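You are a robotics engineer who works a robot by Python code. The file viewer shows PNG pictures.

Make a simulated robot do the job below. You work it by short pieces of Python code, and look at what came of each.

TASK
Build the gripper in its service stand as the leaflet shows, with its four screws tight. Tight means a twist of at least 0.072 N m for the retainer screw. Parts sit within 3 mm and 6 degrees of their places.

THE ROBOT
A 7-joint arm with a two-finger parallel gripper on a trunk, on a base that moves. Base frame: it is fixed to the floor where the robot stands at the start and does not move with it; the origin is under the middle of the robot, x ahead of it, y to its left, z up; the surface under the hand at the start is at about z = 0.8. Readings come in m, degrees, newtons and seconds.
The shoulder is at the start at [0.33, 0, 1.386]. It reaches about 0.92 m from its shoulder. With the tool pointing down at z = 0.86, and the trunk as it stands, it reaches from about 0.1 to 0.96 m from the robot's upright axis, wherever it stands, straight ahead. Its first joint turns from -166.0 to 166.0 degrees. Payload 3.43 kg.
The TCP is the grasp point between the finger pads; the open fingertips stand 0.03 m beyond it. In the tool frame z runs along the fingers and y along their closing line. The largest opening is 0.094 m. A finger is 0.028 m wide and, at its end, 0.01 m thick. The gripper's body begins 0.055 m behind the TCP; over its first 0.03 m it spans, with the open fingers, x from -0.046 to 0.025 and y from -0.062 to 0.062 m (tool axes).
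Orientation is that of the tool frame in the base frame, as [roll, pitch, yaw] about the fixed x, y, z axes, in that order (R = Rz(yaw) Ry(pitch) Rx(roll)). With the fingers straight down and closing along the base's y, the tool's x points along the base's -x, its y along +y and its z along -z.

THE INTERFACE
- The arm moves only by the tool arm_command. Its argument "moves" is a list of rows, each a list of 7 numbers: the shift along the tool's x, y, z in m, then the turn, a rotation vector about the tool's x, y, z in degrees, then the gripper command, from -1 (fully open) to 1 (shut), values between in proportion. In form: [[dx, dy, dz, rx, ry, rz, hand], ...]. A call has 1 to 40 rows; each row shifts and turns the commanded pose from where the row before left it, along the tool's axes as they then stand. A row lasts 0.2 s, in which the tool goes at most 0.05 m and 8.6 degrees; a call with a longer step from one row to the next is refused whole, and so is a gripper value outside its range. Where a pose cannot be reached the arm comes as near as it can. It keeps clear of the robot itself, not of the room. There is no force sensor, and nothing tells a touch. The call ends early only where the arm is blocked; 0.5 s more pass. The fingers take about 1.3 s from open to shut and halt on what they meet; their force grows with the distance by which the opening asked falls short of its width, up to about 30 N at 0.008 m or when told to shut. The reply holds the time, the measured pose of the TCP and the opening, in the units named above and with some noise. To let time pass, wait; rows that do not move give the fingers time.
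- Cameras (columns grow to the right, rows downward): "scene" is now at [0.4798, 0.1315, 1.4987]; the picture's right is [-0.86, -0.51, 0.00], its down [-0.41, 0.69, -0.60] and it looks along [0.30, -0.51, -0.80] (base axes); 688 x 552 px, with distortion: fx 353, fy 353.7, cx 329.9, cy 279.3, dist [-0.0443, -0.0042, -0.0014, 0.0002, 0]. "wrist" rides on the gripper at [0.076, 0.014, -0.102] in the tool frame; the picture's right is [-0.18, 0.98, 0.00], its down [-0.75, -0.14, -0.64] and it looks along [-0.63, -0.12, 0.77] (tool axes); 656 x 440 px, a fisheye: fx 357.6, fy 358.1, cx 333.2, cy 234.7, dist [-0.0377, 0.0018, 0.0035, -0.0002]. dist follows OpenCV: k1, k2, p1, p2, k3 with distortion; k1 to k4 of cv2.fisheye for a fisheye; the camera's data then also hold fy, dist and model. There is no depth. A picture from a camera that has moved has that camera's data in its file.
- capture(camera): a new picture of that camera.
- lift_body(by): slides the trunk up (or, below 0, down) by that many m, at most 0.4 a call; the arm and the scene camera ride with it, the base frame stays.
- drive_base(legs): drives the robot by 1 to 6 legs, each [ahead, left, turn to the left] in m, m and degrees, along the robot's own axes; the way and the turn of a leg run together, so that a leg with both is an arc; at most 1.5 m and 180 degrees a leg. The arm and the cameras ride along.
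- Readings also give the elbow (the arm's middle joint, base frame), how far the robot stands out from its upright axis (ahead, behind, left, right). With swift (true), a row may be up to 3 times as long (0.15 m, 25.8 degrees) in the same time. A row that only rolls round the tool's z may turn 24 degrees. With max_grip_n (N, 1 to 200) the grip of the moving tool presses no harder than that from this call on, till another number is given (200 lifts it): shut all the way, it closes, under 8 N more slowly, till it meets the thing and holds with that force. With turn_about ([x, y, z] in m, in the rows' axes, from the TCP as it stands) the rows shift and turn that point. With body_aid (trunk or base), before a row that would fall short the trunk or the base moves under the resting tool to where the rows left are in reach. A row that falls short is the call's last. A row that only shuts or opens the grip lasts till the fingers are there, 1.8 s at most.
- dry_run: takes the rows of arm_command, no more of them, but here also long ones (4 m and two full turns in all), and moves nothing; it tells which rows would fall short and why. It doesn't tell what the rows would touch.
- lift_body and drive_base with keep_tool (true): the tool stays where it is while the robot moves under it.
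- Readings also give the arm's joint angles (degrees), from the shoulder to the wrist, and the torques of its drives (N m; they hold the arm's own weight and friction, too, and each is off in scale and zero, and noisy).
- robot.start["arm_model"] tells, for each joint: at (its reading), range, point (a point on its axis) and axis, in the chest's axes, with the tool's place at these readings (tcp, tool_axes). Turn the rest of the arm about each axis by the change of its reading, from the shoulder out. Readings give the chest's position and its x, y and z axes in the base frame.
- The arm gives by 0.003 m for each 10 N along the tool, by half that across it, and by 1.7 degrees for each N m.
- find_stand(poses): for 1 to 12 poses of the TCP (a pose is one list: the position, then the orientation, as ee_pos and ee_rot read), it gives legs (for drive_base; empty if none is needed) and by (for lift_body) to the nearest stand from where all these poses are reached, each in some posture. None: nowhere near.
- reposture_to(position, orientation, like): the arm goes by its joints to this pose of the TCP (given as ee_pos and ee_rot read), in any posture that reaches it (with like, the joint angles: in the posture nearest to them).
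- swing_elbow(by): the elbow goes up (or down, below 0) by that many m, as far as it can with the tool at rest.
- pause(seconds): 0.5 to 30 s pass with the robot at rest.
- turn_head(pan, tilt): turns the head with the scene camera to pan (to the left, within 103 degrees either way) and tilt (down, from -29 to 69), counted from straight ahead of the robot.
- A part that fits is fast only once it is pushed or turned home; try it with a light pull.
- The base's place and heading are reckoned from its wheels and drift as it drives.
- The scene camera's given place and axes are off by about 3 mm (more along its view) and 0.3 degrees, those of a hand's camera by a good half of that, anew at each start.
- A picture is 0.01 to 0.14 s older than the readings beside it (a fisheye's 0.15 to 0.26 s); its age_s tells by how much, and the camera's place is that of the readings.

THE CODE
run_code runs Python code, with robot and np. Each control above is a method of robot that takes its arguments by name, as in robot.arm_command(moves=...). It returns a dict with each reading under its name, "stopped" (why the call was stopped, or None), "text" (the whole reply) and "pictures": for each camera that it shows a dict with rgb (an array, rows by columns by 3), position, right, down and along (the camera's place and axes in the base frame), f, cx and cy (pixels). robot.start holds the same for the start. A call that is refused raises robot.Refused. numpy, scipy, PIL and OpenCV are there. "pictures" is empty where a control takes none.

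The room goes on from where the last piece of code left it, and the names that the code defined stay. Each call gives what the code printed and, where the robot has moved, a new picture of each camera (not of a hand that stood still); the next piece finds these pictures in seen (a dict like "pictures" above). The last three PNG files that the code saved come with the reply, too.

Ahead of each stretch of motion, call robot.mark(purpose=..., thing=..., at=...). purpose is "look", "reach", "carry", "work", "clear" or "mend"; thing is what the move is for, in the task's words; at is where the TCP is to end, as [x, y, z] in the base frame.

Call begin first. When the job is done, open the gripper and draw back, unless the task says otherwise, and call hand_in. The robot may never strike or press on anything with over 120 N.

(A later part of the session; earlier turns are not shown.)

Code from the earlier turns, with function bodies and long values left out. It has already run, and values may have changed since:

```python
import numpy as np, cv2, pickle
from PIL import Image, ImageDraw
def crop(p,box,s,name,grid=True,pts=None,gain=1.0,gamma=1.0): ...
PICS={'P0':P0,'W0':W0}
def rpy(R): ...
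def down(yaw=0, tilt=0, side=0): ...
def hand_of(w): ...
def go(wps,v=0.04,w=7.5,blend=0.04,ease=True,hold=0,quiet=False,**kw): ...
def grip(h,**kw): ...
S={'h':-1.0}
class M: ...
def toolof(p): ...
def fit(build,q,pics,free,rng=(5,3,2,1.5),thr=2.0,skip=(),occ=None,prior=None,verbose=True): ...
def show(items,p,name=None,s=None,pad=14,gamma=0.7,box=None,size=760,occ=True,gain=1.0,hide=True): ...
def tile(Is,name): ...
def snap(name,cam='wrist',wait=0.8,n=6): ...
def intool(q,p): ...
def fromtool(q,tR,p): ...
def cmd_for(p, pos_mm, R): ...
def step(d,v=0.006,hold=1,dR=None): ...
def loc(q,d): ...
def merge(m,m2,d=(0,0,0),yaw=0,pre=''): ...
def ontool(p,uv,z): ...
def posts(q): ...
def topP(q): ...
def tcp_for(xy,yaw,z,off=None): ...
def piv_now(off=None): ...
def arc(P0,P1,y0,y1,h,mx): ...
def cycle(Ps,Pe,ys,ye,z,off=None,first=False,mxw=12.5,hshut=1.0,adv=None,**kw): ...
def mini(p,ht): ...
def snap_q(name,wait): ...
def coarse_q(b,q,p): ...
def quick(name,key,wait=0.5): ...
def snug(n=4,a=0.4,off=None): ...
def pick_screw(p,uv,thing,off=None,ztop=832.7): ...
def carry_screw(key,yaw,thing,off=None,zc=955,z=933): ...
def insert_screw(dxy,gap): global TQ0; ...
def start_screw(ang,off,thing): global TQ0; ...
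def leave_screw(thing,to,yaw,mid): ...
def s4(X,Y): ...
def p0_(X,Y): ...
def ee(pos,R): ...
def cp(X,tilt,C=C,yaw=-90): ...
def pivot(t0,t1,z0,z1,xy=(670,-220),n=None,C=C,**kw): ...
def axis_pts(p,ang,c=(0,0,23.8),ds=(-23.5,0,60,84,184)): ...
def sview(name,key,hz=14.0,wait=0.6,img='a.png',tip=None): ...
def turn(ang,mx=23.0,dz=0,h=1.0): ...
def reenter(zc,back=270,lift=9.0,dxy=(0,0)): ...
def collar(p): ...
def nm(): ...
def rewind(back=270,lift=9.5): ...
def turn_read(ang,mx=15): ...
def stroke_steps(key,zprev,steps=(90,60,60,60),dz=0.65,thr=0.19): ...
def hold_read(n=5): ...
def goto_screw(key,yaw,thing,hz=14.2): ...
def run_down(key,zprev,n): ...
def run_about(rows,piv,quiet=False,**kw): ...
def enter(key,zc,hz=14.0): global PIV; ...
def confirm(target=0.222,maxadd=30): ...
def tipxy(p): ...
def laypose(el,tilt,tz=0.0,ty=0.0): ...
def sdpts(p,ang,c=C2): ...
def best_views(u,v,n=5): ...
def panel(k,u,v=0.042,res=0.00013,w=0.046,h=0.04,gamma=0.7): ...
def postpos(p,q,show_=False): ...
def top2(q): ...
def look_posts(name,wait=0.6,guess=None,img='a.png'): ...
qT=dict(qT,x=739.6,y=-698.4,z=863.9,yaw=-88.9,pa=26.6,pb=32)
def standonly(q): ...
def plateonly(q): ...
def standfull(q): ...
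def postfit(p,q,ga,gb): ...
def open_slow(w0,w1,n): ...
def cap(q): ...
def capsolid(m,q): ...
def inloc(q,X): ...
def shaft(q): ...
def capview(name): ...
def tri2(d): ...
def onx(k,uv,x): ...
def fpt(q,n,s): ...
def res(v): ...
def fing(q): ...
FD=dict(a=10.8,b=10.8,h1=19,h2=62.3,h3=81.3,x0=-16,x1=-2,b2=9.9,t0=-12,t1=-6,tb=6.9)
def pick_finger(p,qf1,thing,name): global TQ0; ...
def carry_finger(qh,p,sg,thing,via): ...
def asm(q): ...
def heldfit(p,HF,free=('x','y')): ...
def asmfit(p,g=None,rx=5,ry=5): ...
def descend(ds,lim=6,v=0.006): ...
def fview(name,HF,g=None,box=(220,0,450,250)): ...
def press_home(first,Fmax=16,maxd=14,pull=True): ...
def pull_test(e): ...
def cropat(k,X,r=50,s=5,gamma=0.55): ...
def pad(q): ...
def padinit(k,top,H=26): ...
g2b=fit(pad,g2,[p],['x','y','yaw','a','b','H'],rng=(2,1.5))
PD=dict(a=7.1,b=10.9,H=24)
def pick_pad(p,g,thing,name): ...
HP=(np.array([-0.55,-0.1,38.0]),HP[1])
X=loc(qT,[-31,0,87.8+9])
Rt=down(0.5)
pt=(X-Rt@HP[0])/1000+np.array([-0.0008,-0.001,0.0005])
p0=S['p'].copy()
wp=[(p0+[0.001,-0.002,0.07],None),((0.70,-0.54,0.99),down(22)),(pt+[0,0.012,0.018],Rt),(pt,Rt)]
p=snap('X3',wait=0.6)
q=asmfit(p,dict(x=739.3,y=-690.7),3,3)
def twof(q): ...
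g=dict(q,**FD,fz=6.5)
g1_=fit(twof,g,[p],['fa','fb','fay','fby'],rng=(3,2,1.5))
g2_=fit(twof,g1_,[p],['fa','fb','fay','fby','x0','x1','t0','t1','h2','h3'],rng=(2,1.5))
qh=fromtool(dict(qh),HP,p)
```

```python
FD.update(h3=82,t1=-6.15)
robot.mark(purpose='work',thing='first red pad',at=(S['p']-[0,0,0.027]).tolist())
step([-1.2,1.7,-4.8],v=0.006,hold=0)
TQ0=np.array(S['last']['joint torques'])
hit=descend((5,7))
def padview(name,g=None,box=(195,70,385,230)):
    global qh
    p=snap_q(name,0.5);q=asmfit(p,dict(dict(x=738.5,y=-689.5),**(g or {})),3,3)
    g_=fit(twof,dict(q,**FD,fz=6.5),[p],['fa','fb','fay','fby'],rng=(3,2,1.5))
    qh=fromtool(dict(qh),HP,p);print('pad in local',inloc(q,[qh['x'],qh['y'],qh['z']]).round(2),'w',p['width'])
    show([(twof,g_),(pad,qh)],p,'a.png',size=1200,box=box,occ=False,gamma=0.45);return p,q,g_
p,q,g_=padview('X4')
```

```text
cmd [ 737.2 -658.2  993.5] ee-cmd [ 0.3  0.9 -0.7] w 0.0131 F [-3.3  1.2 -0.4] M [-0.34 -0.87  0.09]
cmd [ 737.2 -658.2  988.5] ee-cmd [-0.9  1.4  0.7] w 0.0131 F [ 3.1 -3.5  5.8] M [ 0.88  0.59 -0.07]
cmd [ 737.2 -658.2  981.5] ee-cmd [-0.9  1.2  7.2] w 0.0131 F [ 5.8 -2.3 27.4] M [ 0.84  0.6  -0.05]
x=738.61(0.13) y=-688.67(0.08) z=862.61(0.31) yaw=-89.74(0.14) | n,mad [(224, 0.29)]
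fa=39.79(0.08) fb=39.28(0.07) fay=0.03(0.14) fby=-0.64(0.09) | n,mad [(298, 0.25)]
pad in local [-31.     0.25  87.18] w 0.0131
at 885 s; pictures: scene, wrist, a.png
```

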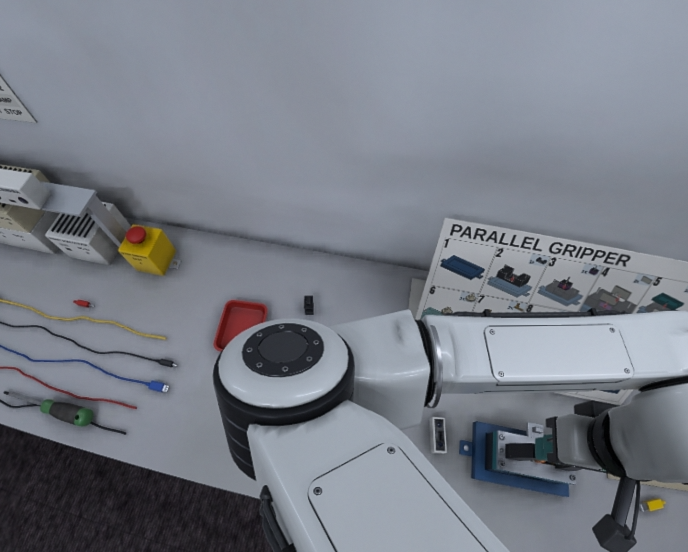

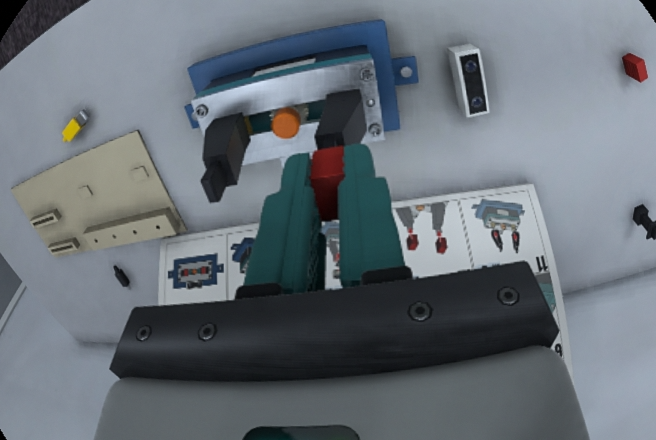

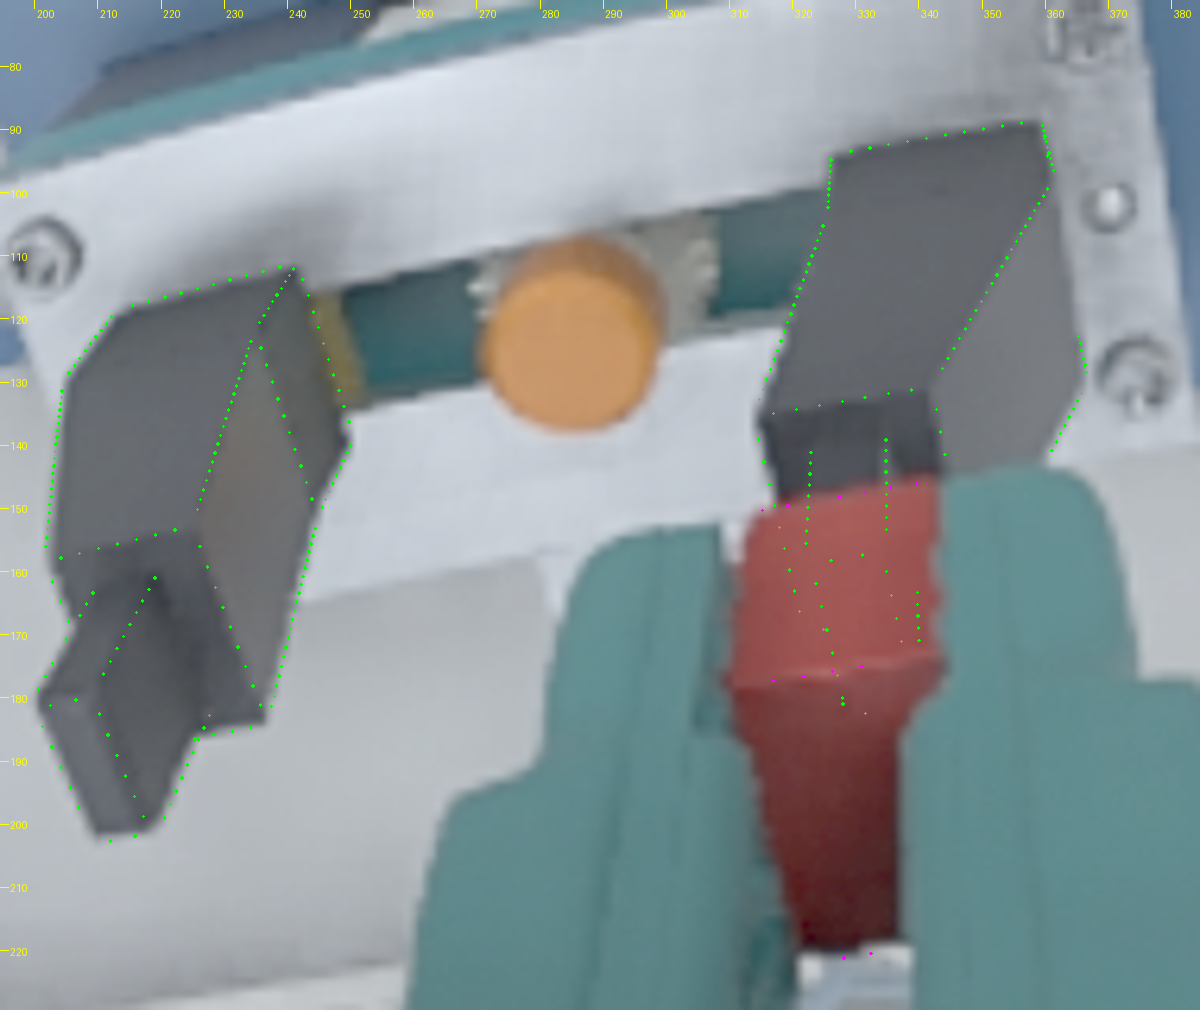

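```python
F,e=step([0,0,6.6],v=0.01,hold=1)
p,q,g_=padview('X5')
t,R=toolof(p);print(rpy(R),q['yaw'])
A=p['rgb'].astype(float)
crop(p,(300,120,360,190),18,'b.png',gamma=0.4)
print(ontool(p,np.array([[312.5,150.8],[343,145.8]]),38.0))
print(ontool(p,np.array([[309.3,177.5],[344,173]]),14.0))
```

```text
cmd [ 737.2 -658.2  988.1] ee-cmd [ 0.1 -0.1 -0.2] w 0.0131 F [ 3.3 -1.2  7. ] M [ 0.42  0.26 -0.05]
x=737.97(0.11) y=-689.43(0.07) z=862.37(0.29) yaw=-89.66(0.12) | n,mad [(226, 0.24)]
fa=39.91(0.07) fb=39.28(0.07) fay=-0.31(0.11) fby=-0.58(0.09) | n,mad [(302, 0.23)]
pad in local [-3.084e+01  7.000e-02  8.725e+01] w 0.0131
[ 1.79903152e+02  3.52219487e-02 -1.79759671e+02] -89.66039022481745
[10.30208311 -6.86711604 38.        ]
[10.73459978 -6.81983347 14.        ]
at 886 s; pictures: scene, wrist, a.png, b.png
```

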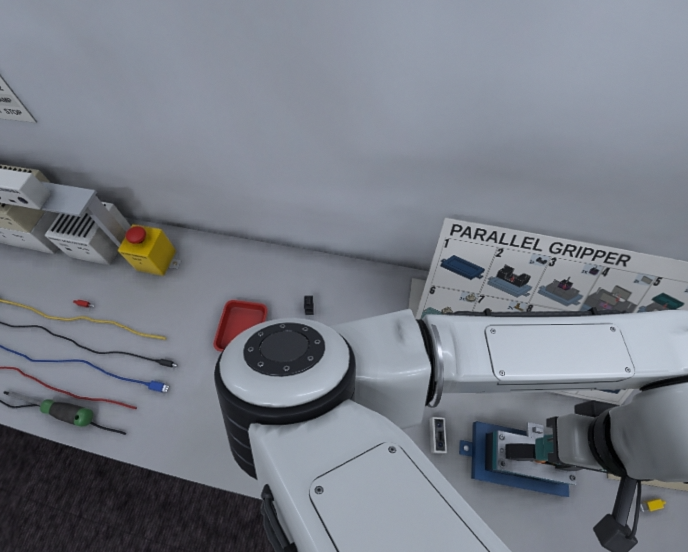

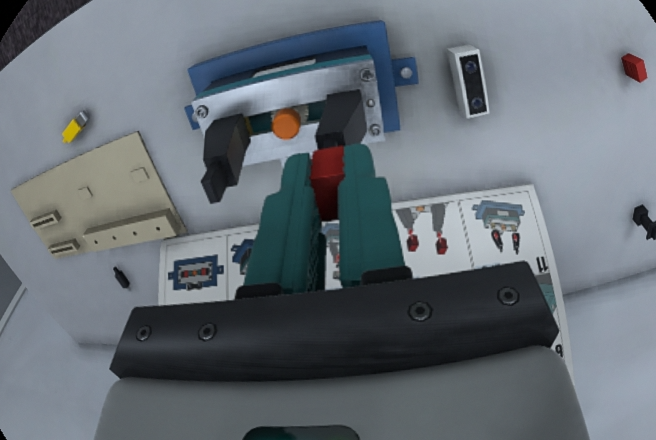

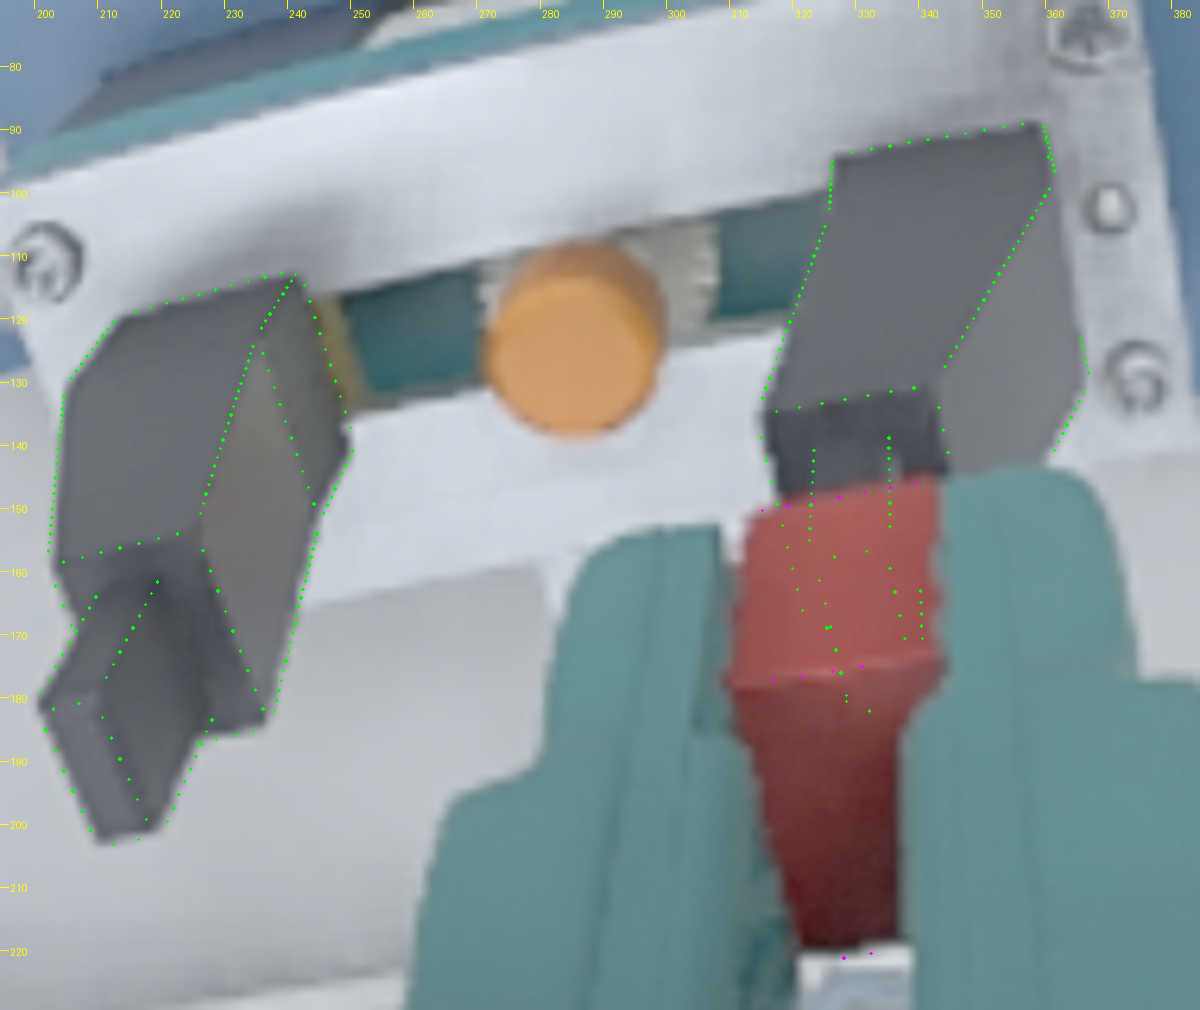

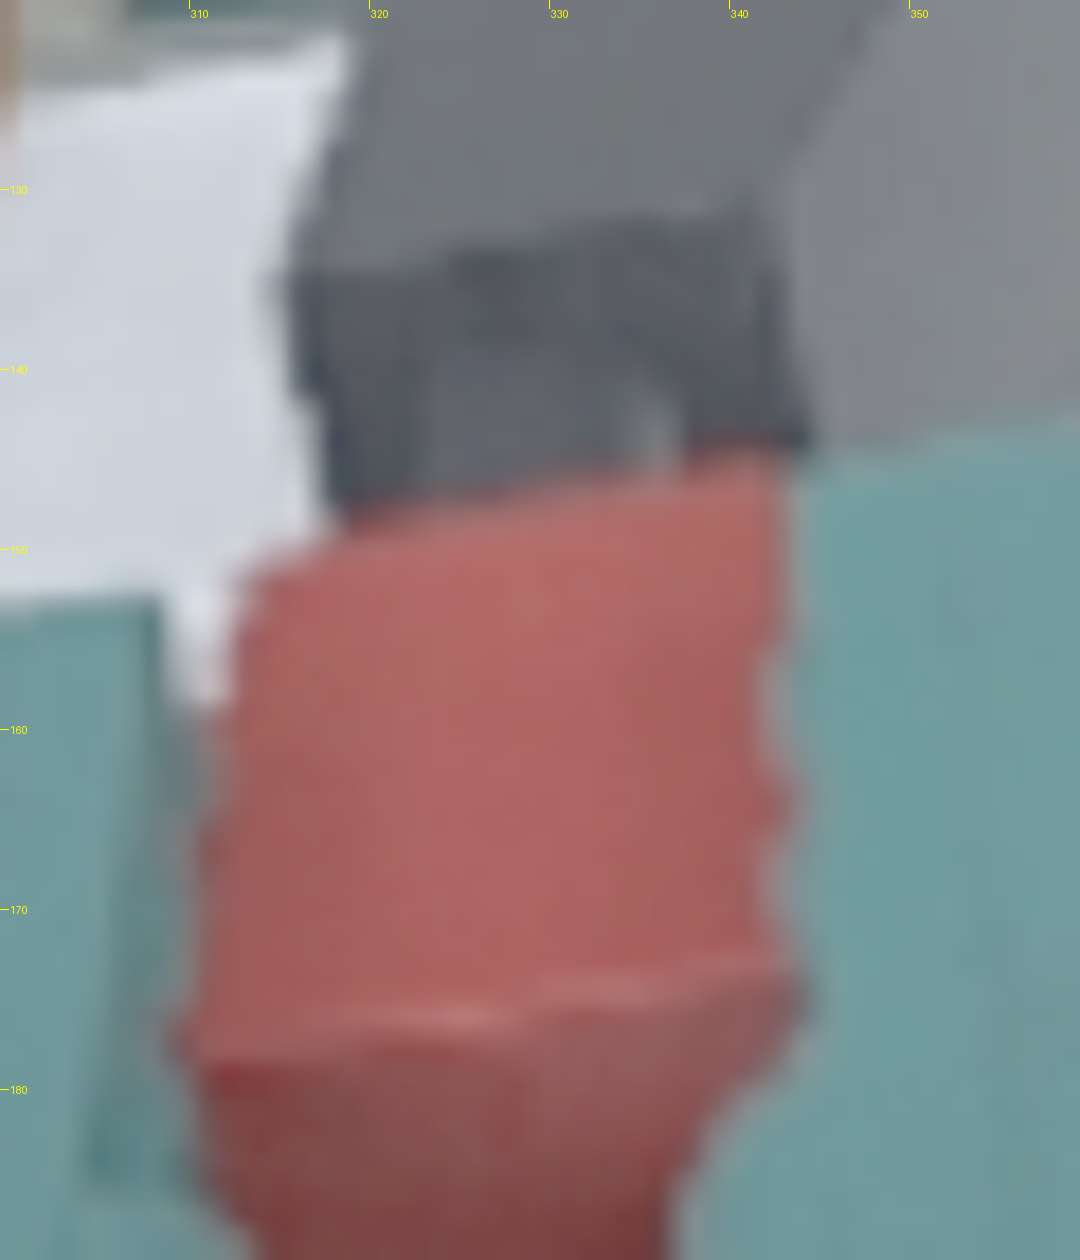

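```python
robot.mark(purpose='mend',thing='first red pad',at=(S['p']-[0,0,0.018]).tolist())
z0=S['last']['ee_pos'][2]
for dx in (0.7,0.7):
    F,e=step([dx,-0.1,-0.3],v=0.003,hold=1)
    print('   dz',round((S['last']['ee_pos'][2]-z0)*1000,1))
    if S['last']['ee_pos'][2]<z0-0.0011: break
p,q,g_=padview('X6')
```

```text
cmd [ 737.9 -658.3  987.8] ee-cmd [ 0.4 -0.1 -0.1] w 0.0131 F [ 1.1 -1.2  2.4] M [ 0.29  0.15 -0.09]
   dz -0.1
cmd [ 738.6 -658.4  987.5] ee-cmd [-0.3  0.   0.1] w 0.0131 F [ 2.3 -2.8  1.4] M [ 0.6   0.46 -0.05]
   dz -0.2
x=738.87(0.13) y=-689.13(0.07) z=863.35(0.31) yaw=-89.64(0.12) | n,mad [(217, 0.26)]
fa=39.87(0.07) fb=39.32(0.07) fay=-0.34(0.10) fby=-0.60(0.09) | n,mad [(288, 0.2)]
pad in local [-30.72   0.14  86.02] w 0.0131
at 887 s; pictures: scene, wrist, a.png
```

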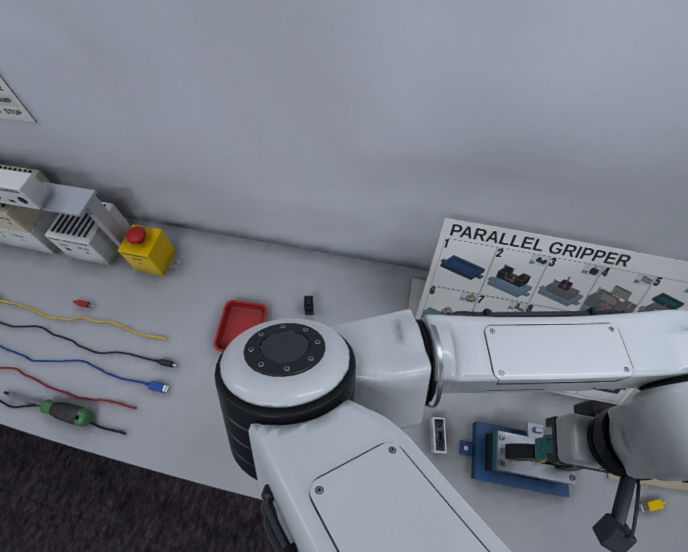

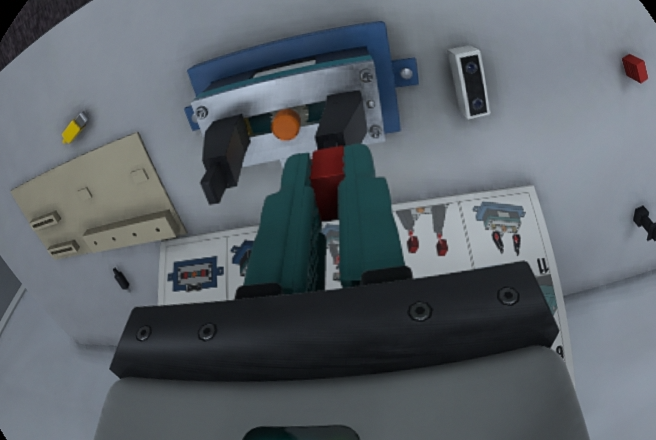

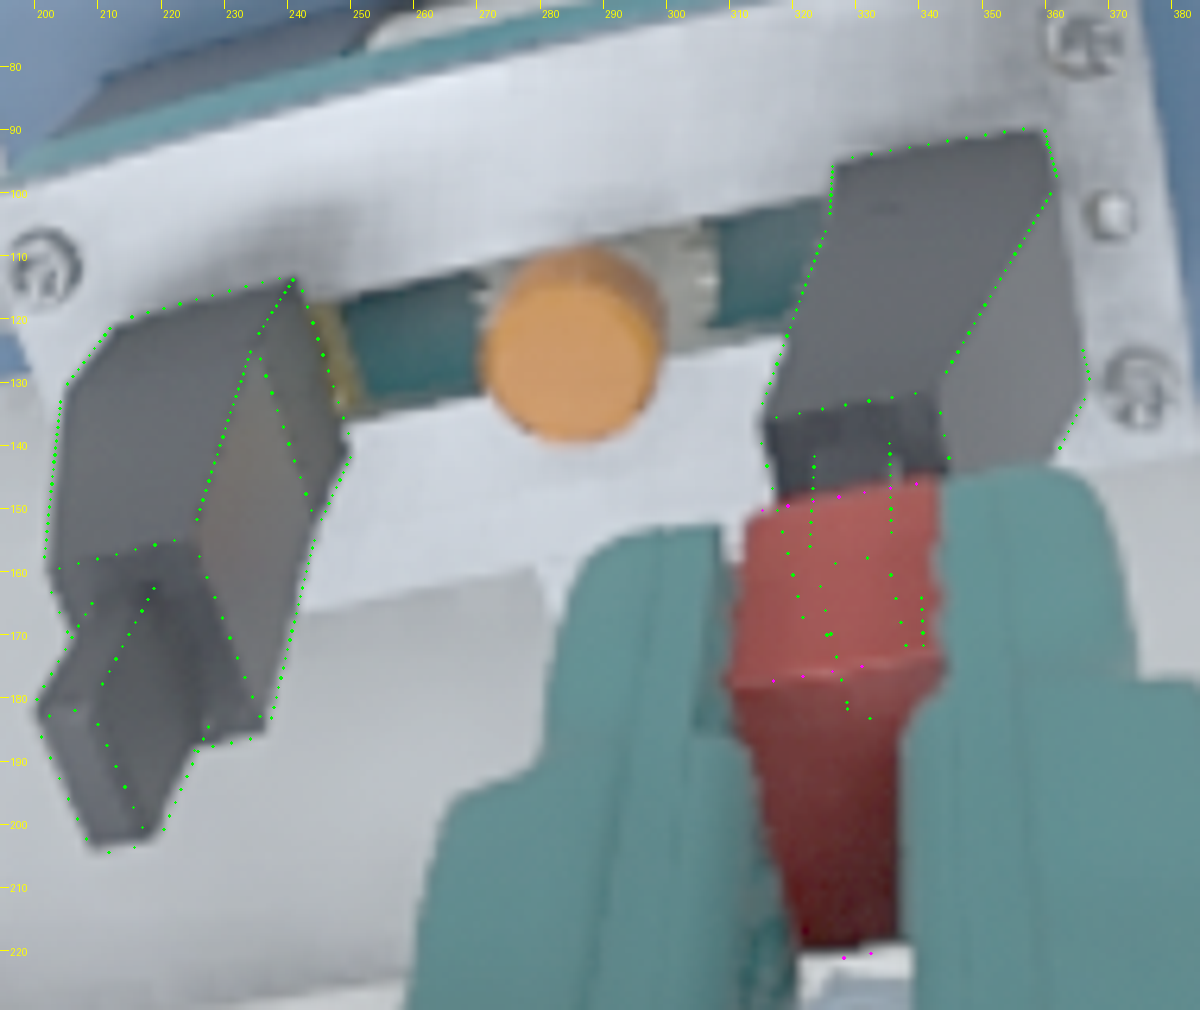

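```python
hit=descend((2,3,5),lim=5)
p,q,g_=padview('X7')
```

```text
cmd [ 738.6 -658.4  985.5] ee-cmd [ 0.3 -0.1  0.2] w 0.0131 F [ 3.7 -2.8  1.4] M [ 0.5   0.81 -0.13]
cmd [ 738.6 -658.4  982.5] ee-cmd [ 0.5  0.1 -0.4] w 0.0131 F [ 2.8 -1.4  1.8] M [ 0.37  0.63 -0.08]
cmd [ 738.6 -658.4  977.5] ee-cmd [-0.7  0.4  0.5] w 0.0131 F [ 3.4 -2.7  1.3] M [ 0.56  0.9  -0.05]
x=737.51(0.12) y=-688.87(0.07) z=863.01(0.30) yaw=-89.67(0.11) | n,mad [(220, 0.22)]
fa=39.99(0.08) fb=39.27(0.07) fay=0.05(0.12) fby=-0.58(0.10) | n,mad [(286, 0.26)]
pad in local [-30.92   1.37  76.16] w 0.0131
at 889 s; pictures: scene, wrist, a.png
```

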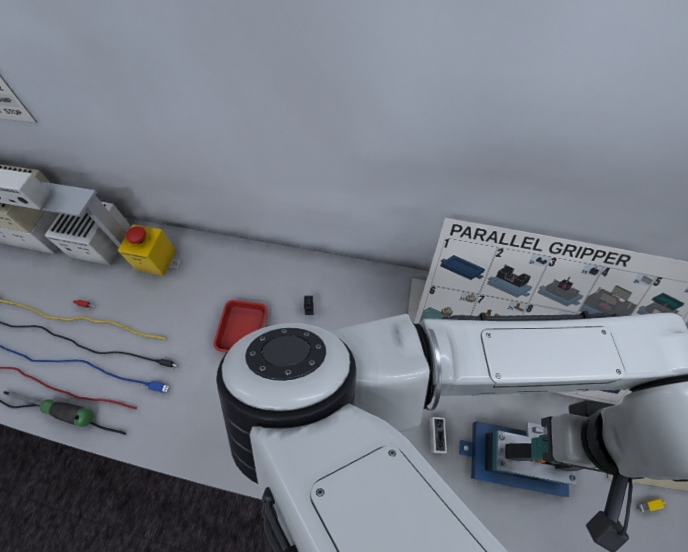

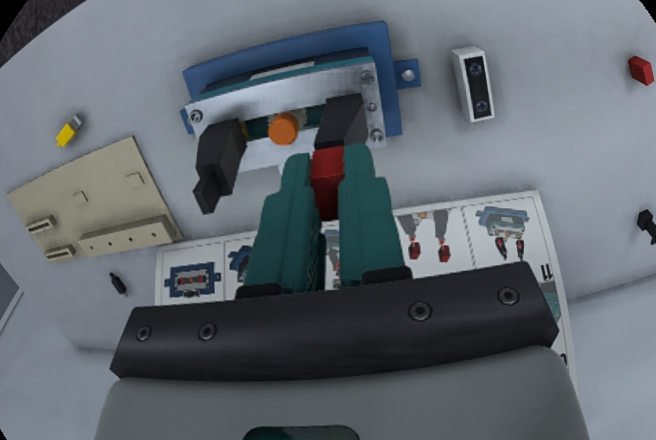

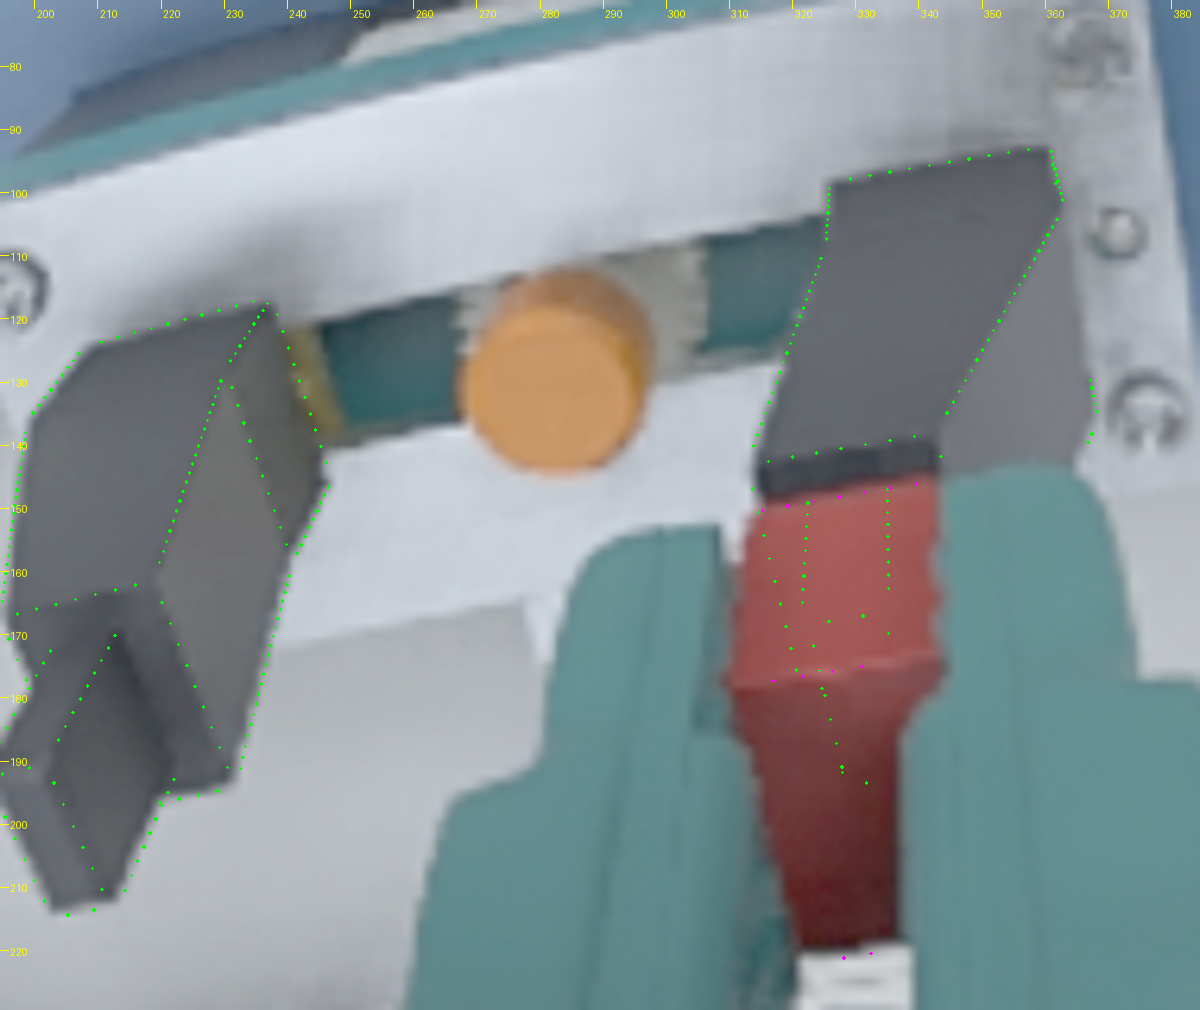

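```python
robot.mark(purpose='work',thing='first red pad',at=(S['p']-[0,0,0.008]).tolist())
step([-0.3,0,-4],v=0.006,hold=0)
F,e=press_home(3.0,Fmax=16)
p,q,g_=padview('X8')
F,e=step([0,0,e[2]+0.3+2.0],v=0.008,hold=1)
p,q,g_=padview('X9')
Is=[]
for k in ('X8','X9'):
    crop(PICS[k],(300,120,370,180),10,'/tmp/t.jpg',gamma=0.5);Is.append(Image.open('/tmp/t.jpg').copy())
tile(Is,'b.png')
```

```text
cmd [ 738.3 -658.4  973.5] ee-cmd [1.3 0.2 0. ] w 0.0131 F [ 2.9 -3.   1.9] M [ 0.65  0.69 -0.05]
cmd [ 738.3 -658.4  970.5] ee-cmd [ 0.6  0.8 -0.9] w 0.0131 F [ 2.2 -2.6  2. ] M [ 0.63  0.54 -0.04]
cmd [ 738.3 -658.4  968. ] ee-cmd [1.3 0.6 2.2] w 0.0131 F [ 3.5 -3.1  3.9] M [ 0.65  0.9  -0.06]
cmd [ 738.3 -658.4  965.5] ee-cmd [1.3 0.6 4.6] w 0.0131 F [ 1.5 -0.4  9.5] M [ 0.11  0.42 -0.07]
cmd [ 738.3 -658.4  963. ] ee-cmd [1.1 0.8 7.1] w 0.0131 F [ 3.7 -4.6 21.1] M [ 0.85  0.84 -0.02]
x=738.46(0.12) y=-688.84(0.07) z=863.77(0.30) yaw=-89.71(0.12) | n,mad [(212, 0.26)]
fa=40.20(0.08) fb=39.41(0.07) fay=-0.06(0.10) fby=-0.63(0.09) | n,mad [(285, 0.25)]
pad in local [-30.94   1.39  68.37] w 0.0131
cmd [ 738.3 -658.4  972.4] ee-cmd [1.6 1.  0.6] w 0.0131 F [ 2.6 -1.6  1.4] M [ 0.52  0.53 -0.11]
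x=738.70(0.12) y=-689.01(0.07) z=863.53(0.29) yaw=-89.60(0.12) | n,mad [(219, 0.25)]
fa=41.04(0.09) fb=39.38(0.07) fay=0.17(0.16) fby=-0.67(0.09) | n,mad [(278, 0.22)]
pad in local [-31.47   1.5   72.29] w 0.0131
at 894 s; pictures: scene, wrist, a.png, b.png
```

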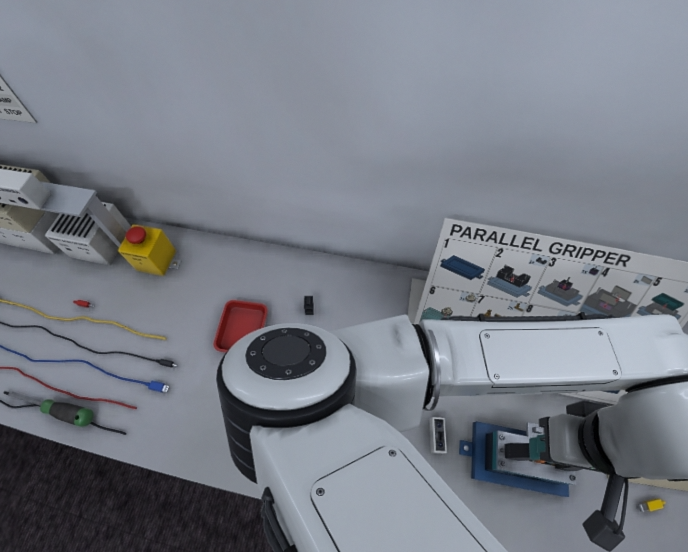

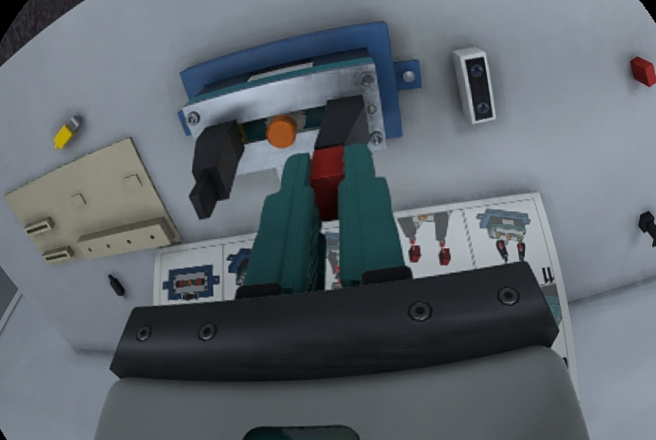

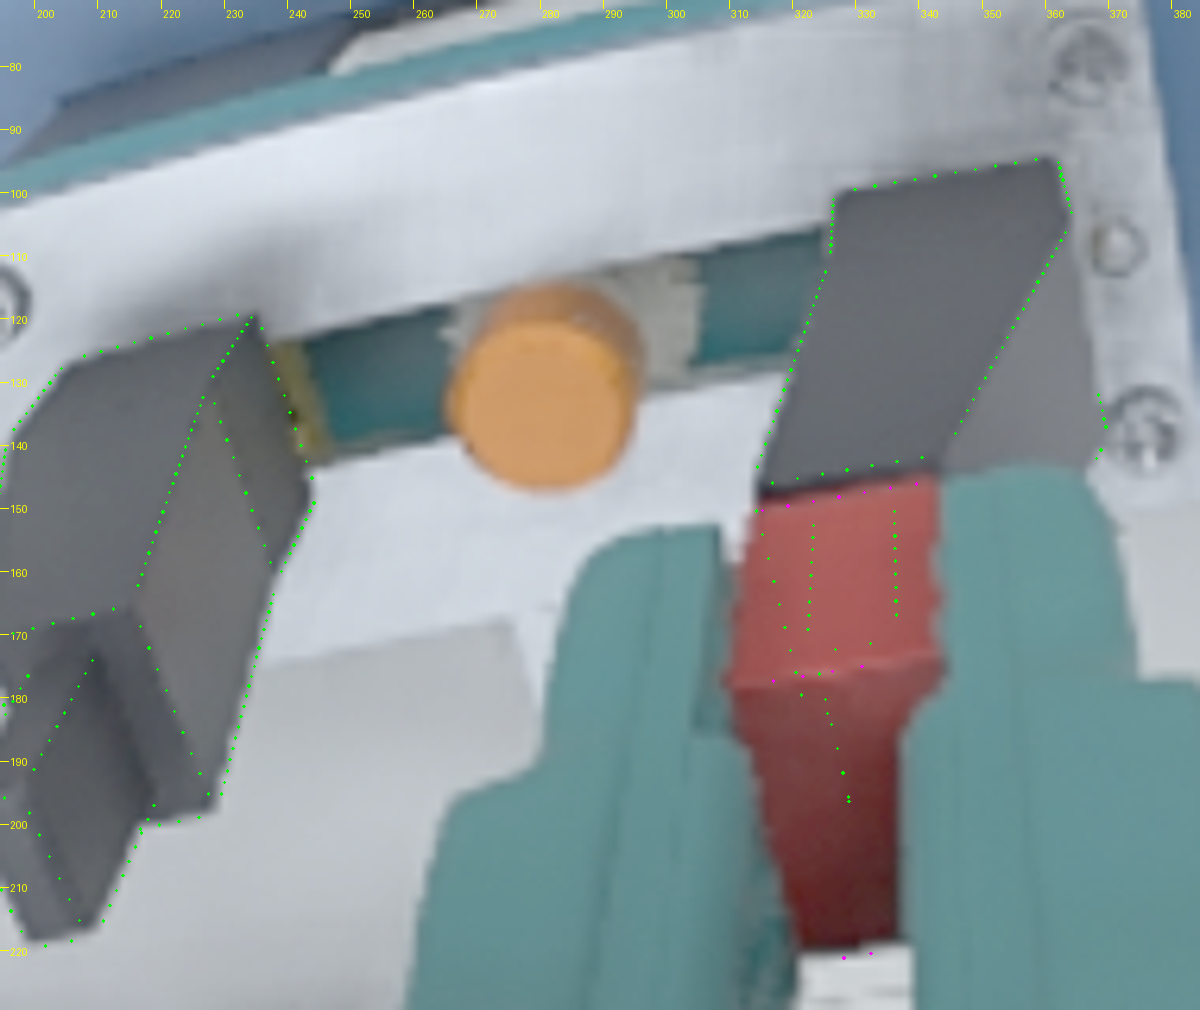

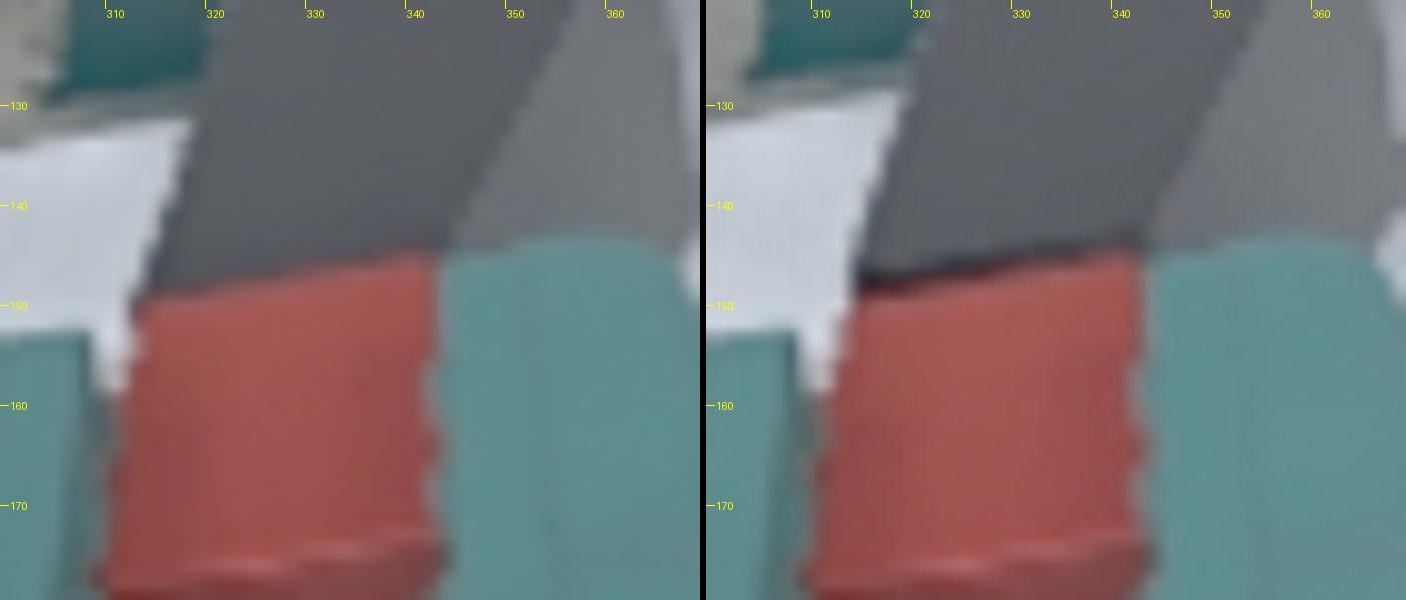

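```python
robot.mark(purpose='work',thing='first red pad',at=(S['p']-[0,0,0.003]).tolist())
F,e=step([-0.5,-0.7,-4],v=0.006,hold=1)
for d in (4,3,2.5,2):
    F,e=step([0,0,-d],v=0.006,hold=1);print('    ee z',S['last']['ee_pos'][2])
    if F[2]>32: break
p,q,g_=padview('X10')
```

```text
cmd [ 737.8 -659.1  968.4] ee-cmd [0.4 1.4 0.5] w 0.0131 F [ 3.6 -1.8  0.7] M [ 0.38  0.79 -0.13]
cmd [ 737.8 -659.1  964.4] ee-cmd [0.9 1.4 4.2] w 0.0131 F [ 1.8 -0.1 14. ] M [ 0.26  0.26 -0.03]
    ee z 0.9686
cmd [ 737.8 -659.1  961.4] ee-cmd [0.7 1.3 7.2] w 0.0131 F [ 5.4 -0.8 21.9] M [ 0.49  0.79 -0.12]
    ee z 0.9686
cmd [ 737.8 -659.1  958.9] ee-cmd [0.7 1.3 9.6] w 0.0131 F [ 7.1 -1.  28.4] M [ 0.66  1.02 -0.1 ]
    ee z 0.9685
cmd [ 737.8 -659.1  956.9] ee-cmd [ 1.7  0.7 12.3] w 0.0131 F [ 3.3  0.7 33.1] M [ 0.28  0.58 -0.06]
    ee z 0.9692
x=739.23(0.12) y=-689.08(0.07) z=862.69(0.29) yaw=-89.68(0.13) | n,mad [(213, 0.27)]
fa=40.85(0.10) fb=39.37(0.07) fay=-0.06(0.14) fby=-0.66(0.09) | n,mad [(269, 0.25)]
pad in local [-30.85   0.78  68.23] w 0.0131
at 897 s; pictures: scene, wrist, a.png
```

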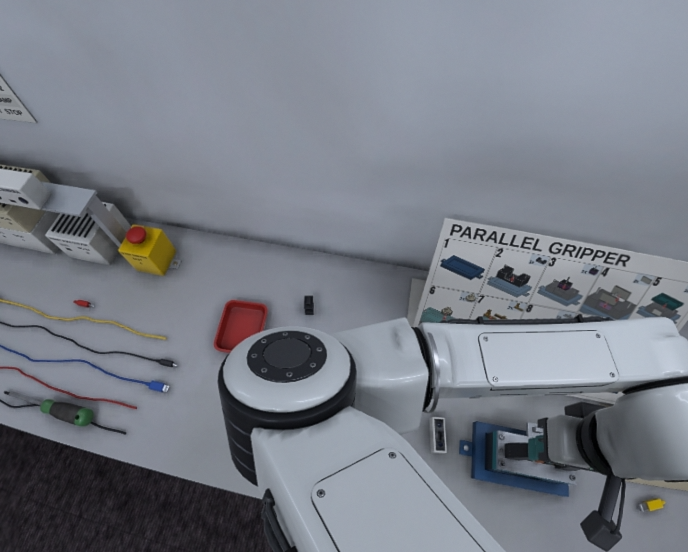

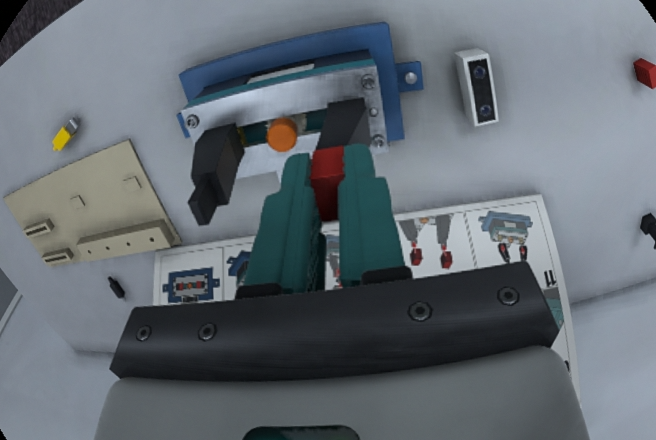

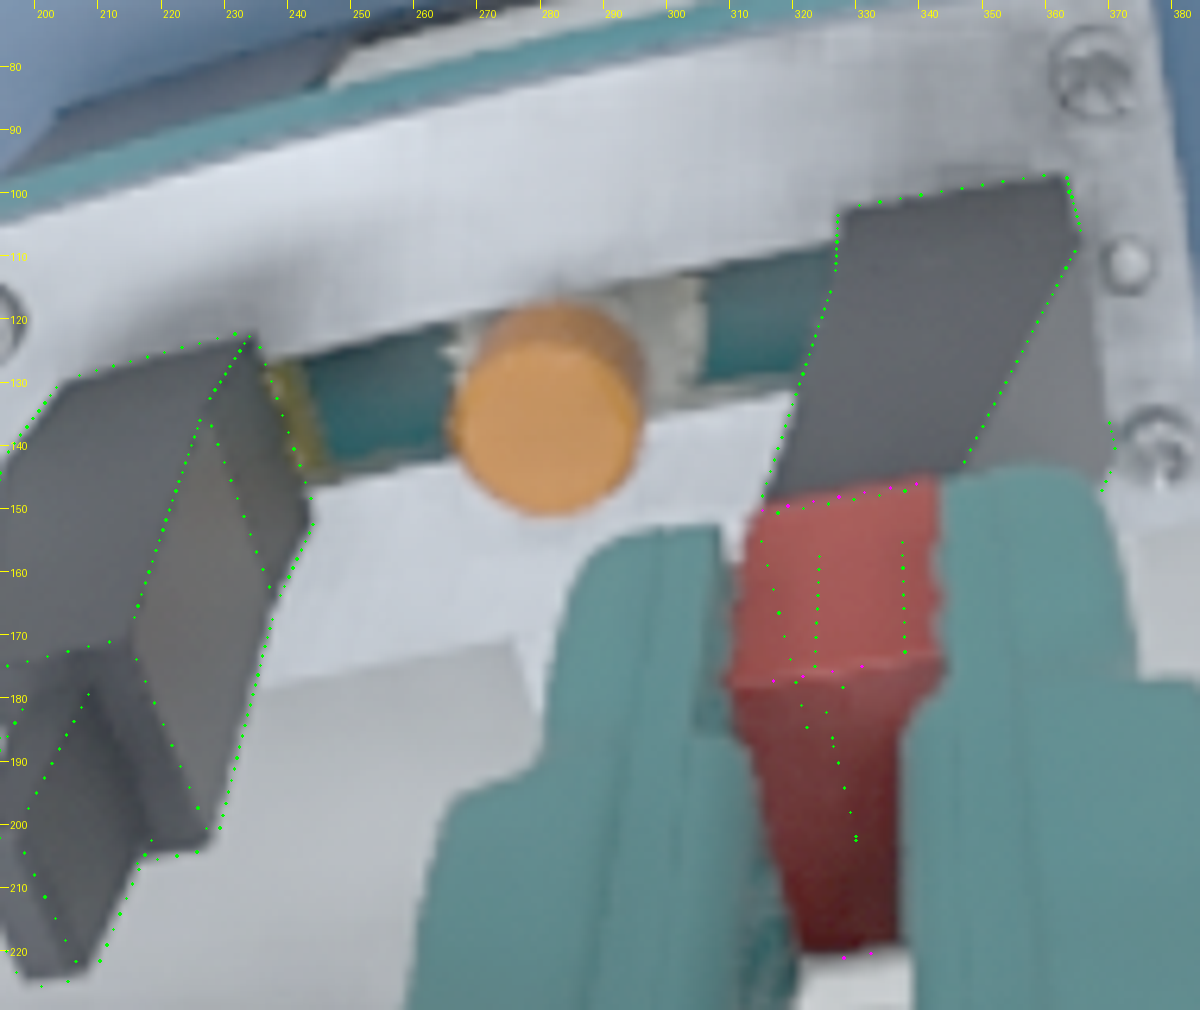

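```python
F,e=step([0,0,11.5],v=0.012,hold=1);print('    ee z',S['last']['ee_pos'][2])
p,q,g_=padview('X11')
F,e=step([0,0,1.8],v=0.004,hold=1);print('    ee z',S['last']['ee_pos'][2])
p,q,g_=padview('X12')
Is=[]
for k in ('X10','X11','X12'):
    crop(PICS[k],(300,120,360,180),9,'/tmp/t.jpg',gamma=0.5);Is.append(Image.open('/tmp/t.jpg').copy())
tile(Is,'b.png')
```

```text
cmd [ 737.8 -659.1  968.4] ee-cmd [1.8 0.6 1. ] w 0.0131 F [ 3.  -1.8  6.5] M [ 0.52  0.64 -0.06]
    ee z 0.9694
x=739.01(0.12) y=-688.77(0.08) z=863.43(0.30) yaw=-89.69(0.13) | n,mad [(207, 0.28)]
fa=40.85(0.10) fb=39.38(0.07) fay=-0.04(0.15) fby=-0.64(0.10) | n,mad [(272, 0.27)]
pad in local [-30.9    0.72  68.52] w 0.0131
cmd [ 737.8 -659.1  970.2] ee-cmd [0.6 1.1 0.1] w 0.0131 F [ 2.8 -1.4 -1.1] M [ 0.26  0.67 -0.09]
    ee z 0.9703
x=739.28(0.12) y=-688.96(0.08) z=863.27(0.29) yaw=-89.73(0.12) | n,mad [(213, 0.28)]
fa=40.85(0.09) fb=39.31(0.08) fay=0.09(0.12) fby=-0.63(0.10) | n,mad [(273, 0.24)]
pad in local [-31.17   1.05  69.31] w 0.0131
at 899 s; pictures: scene, wrist, a.png, b.png
```

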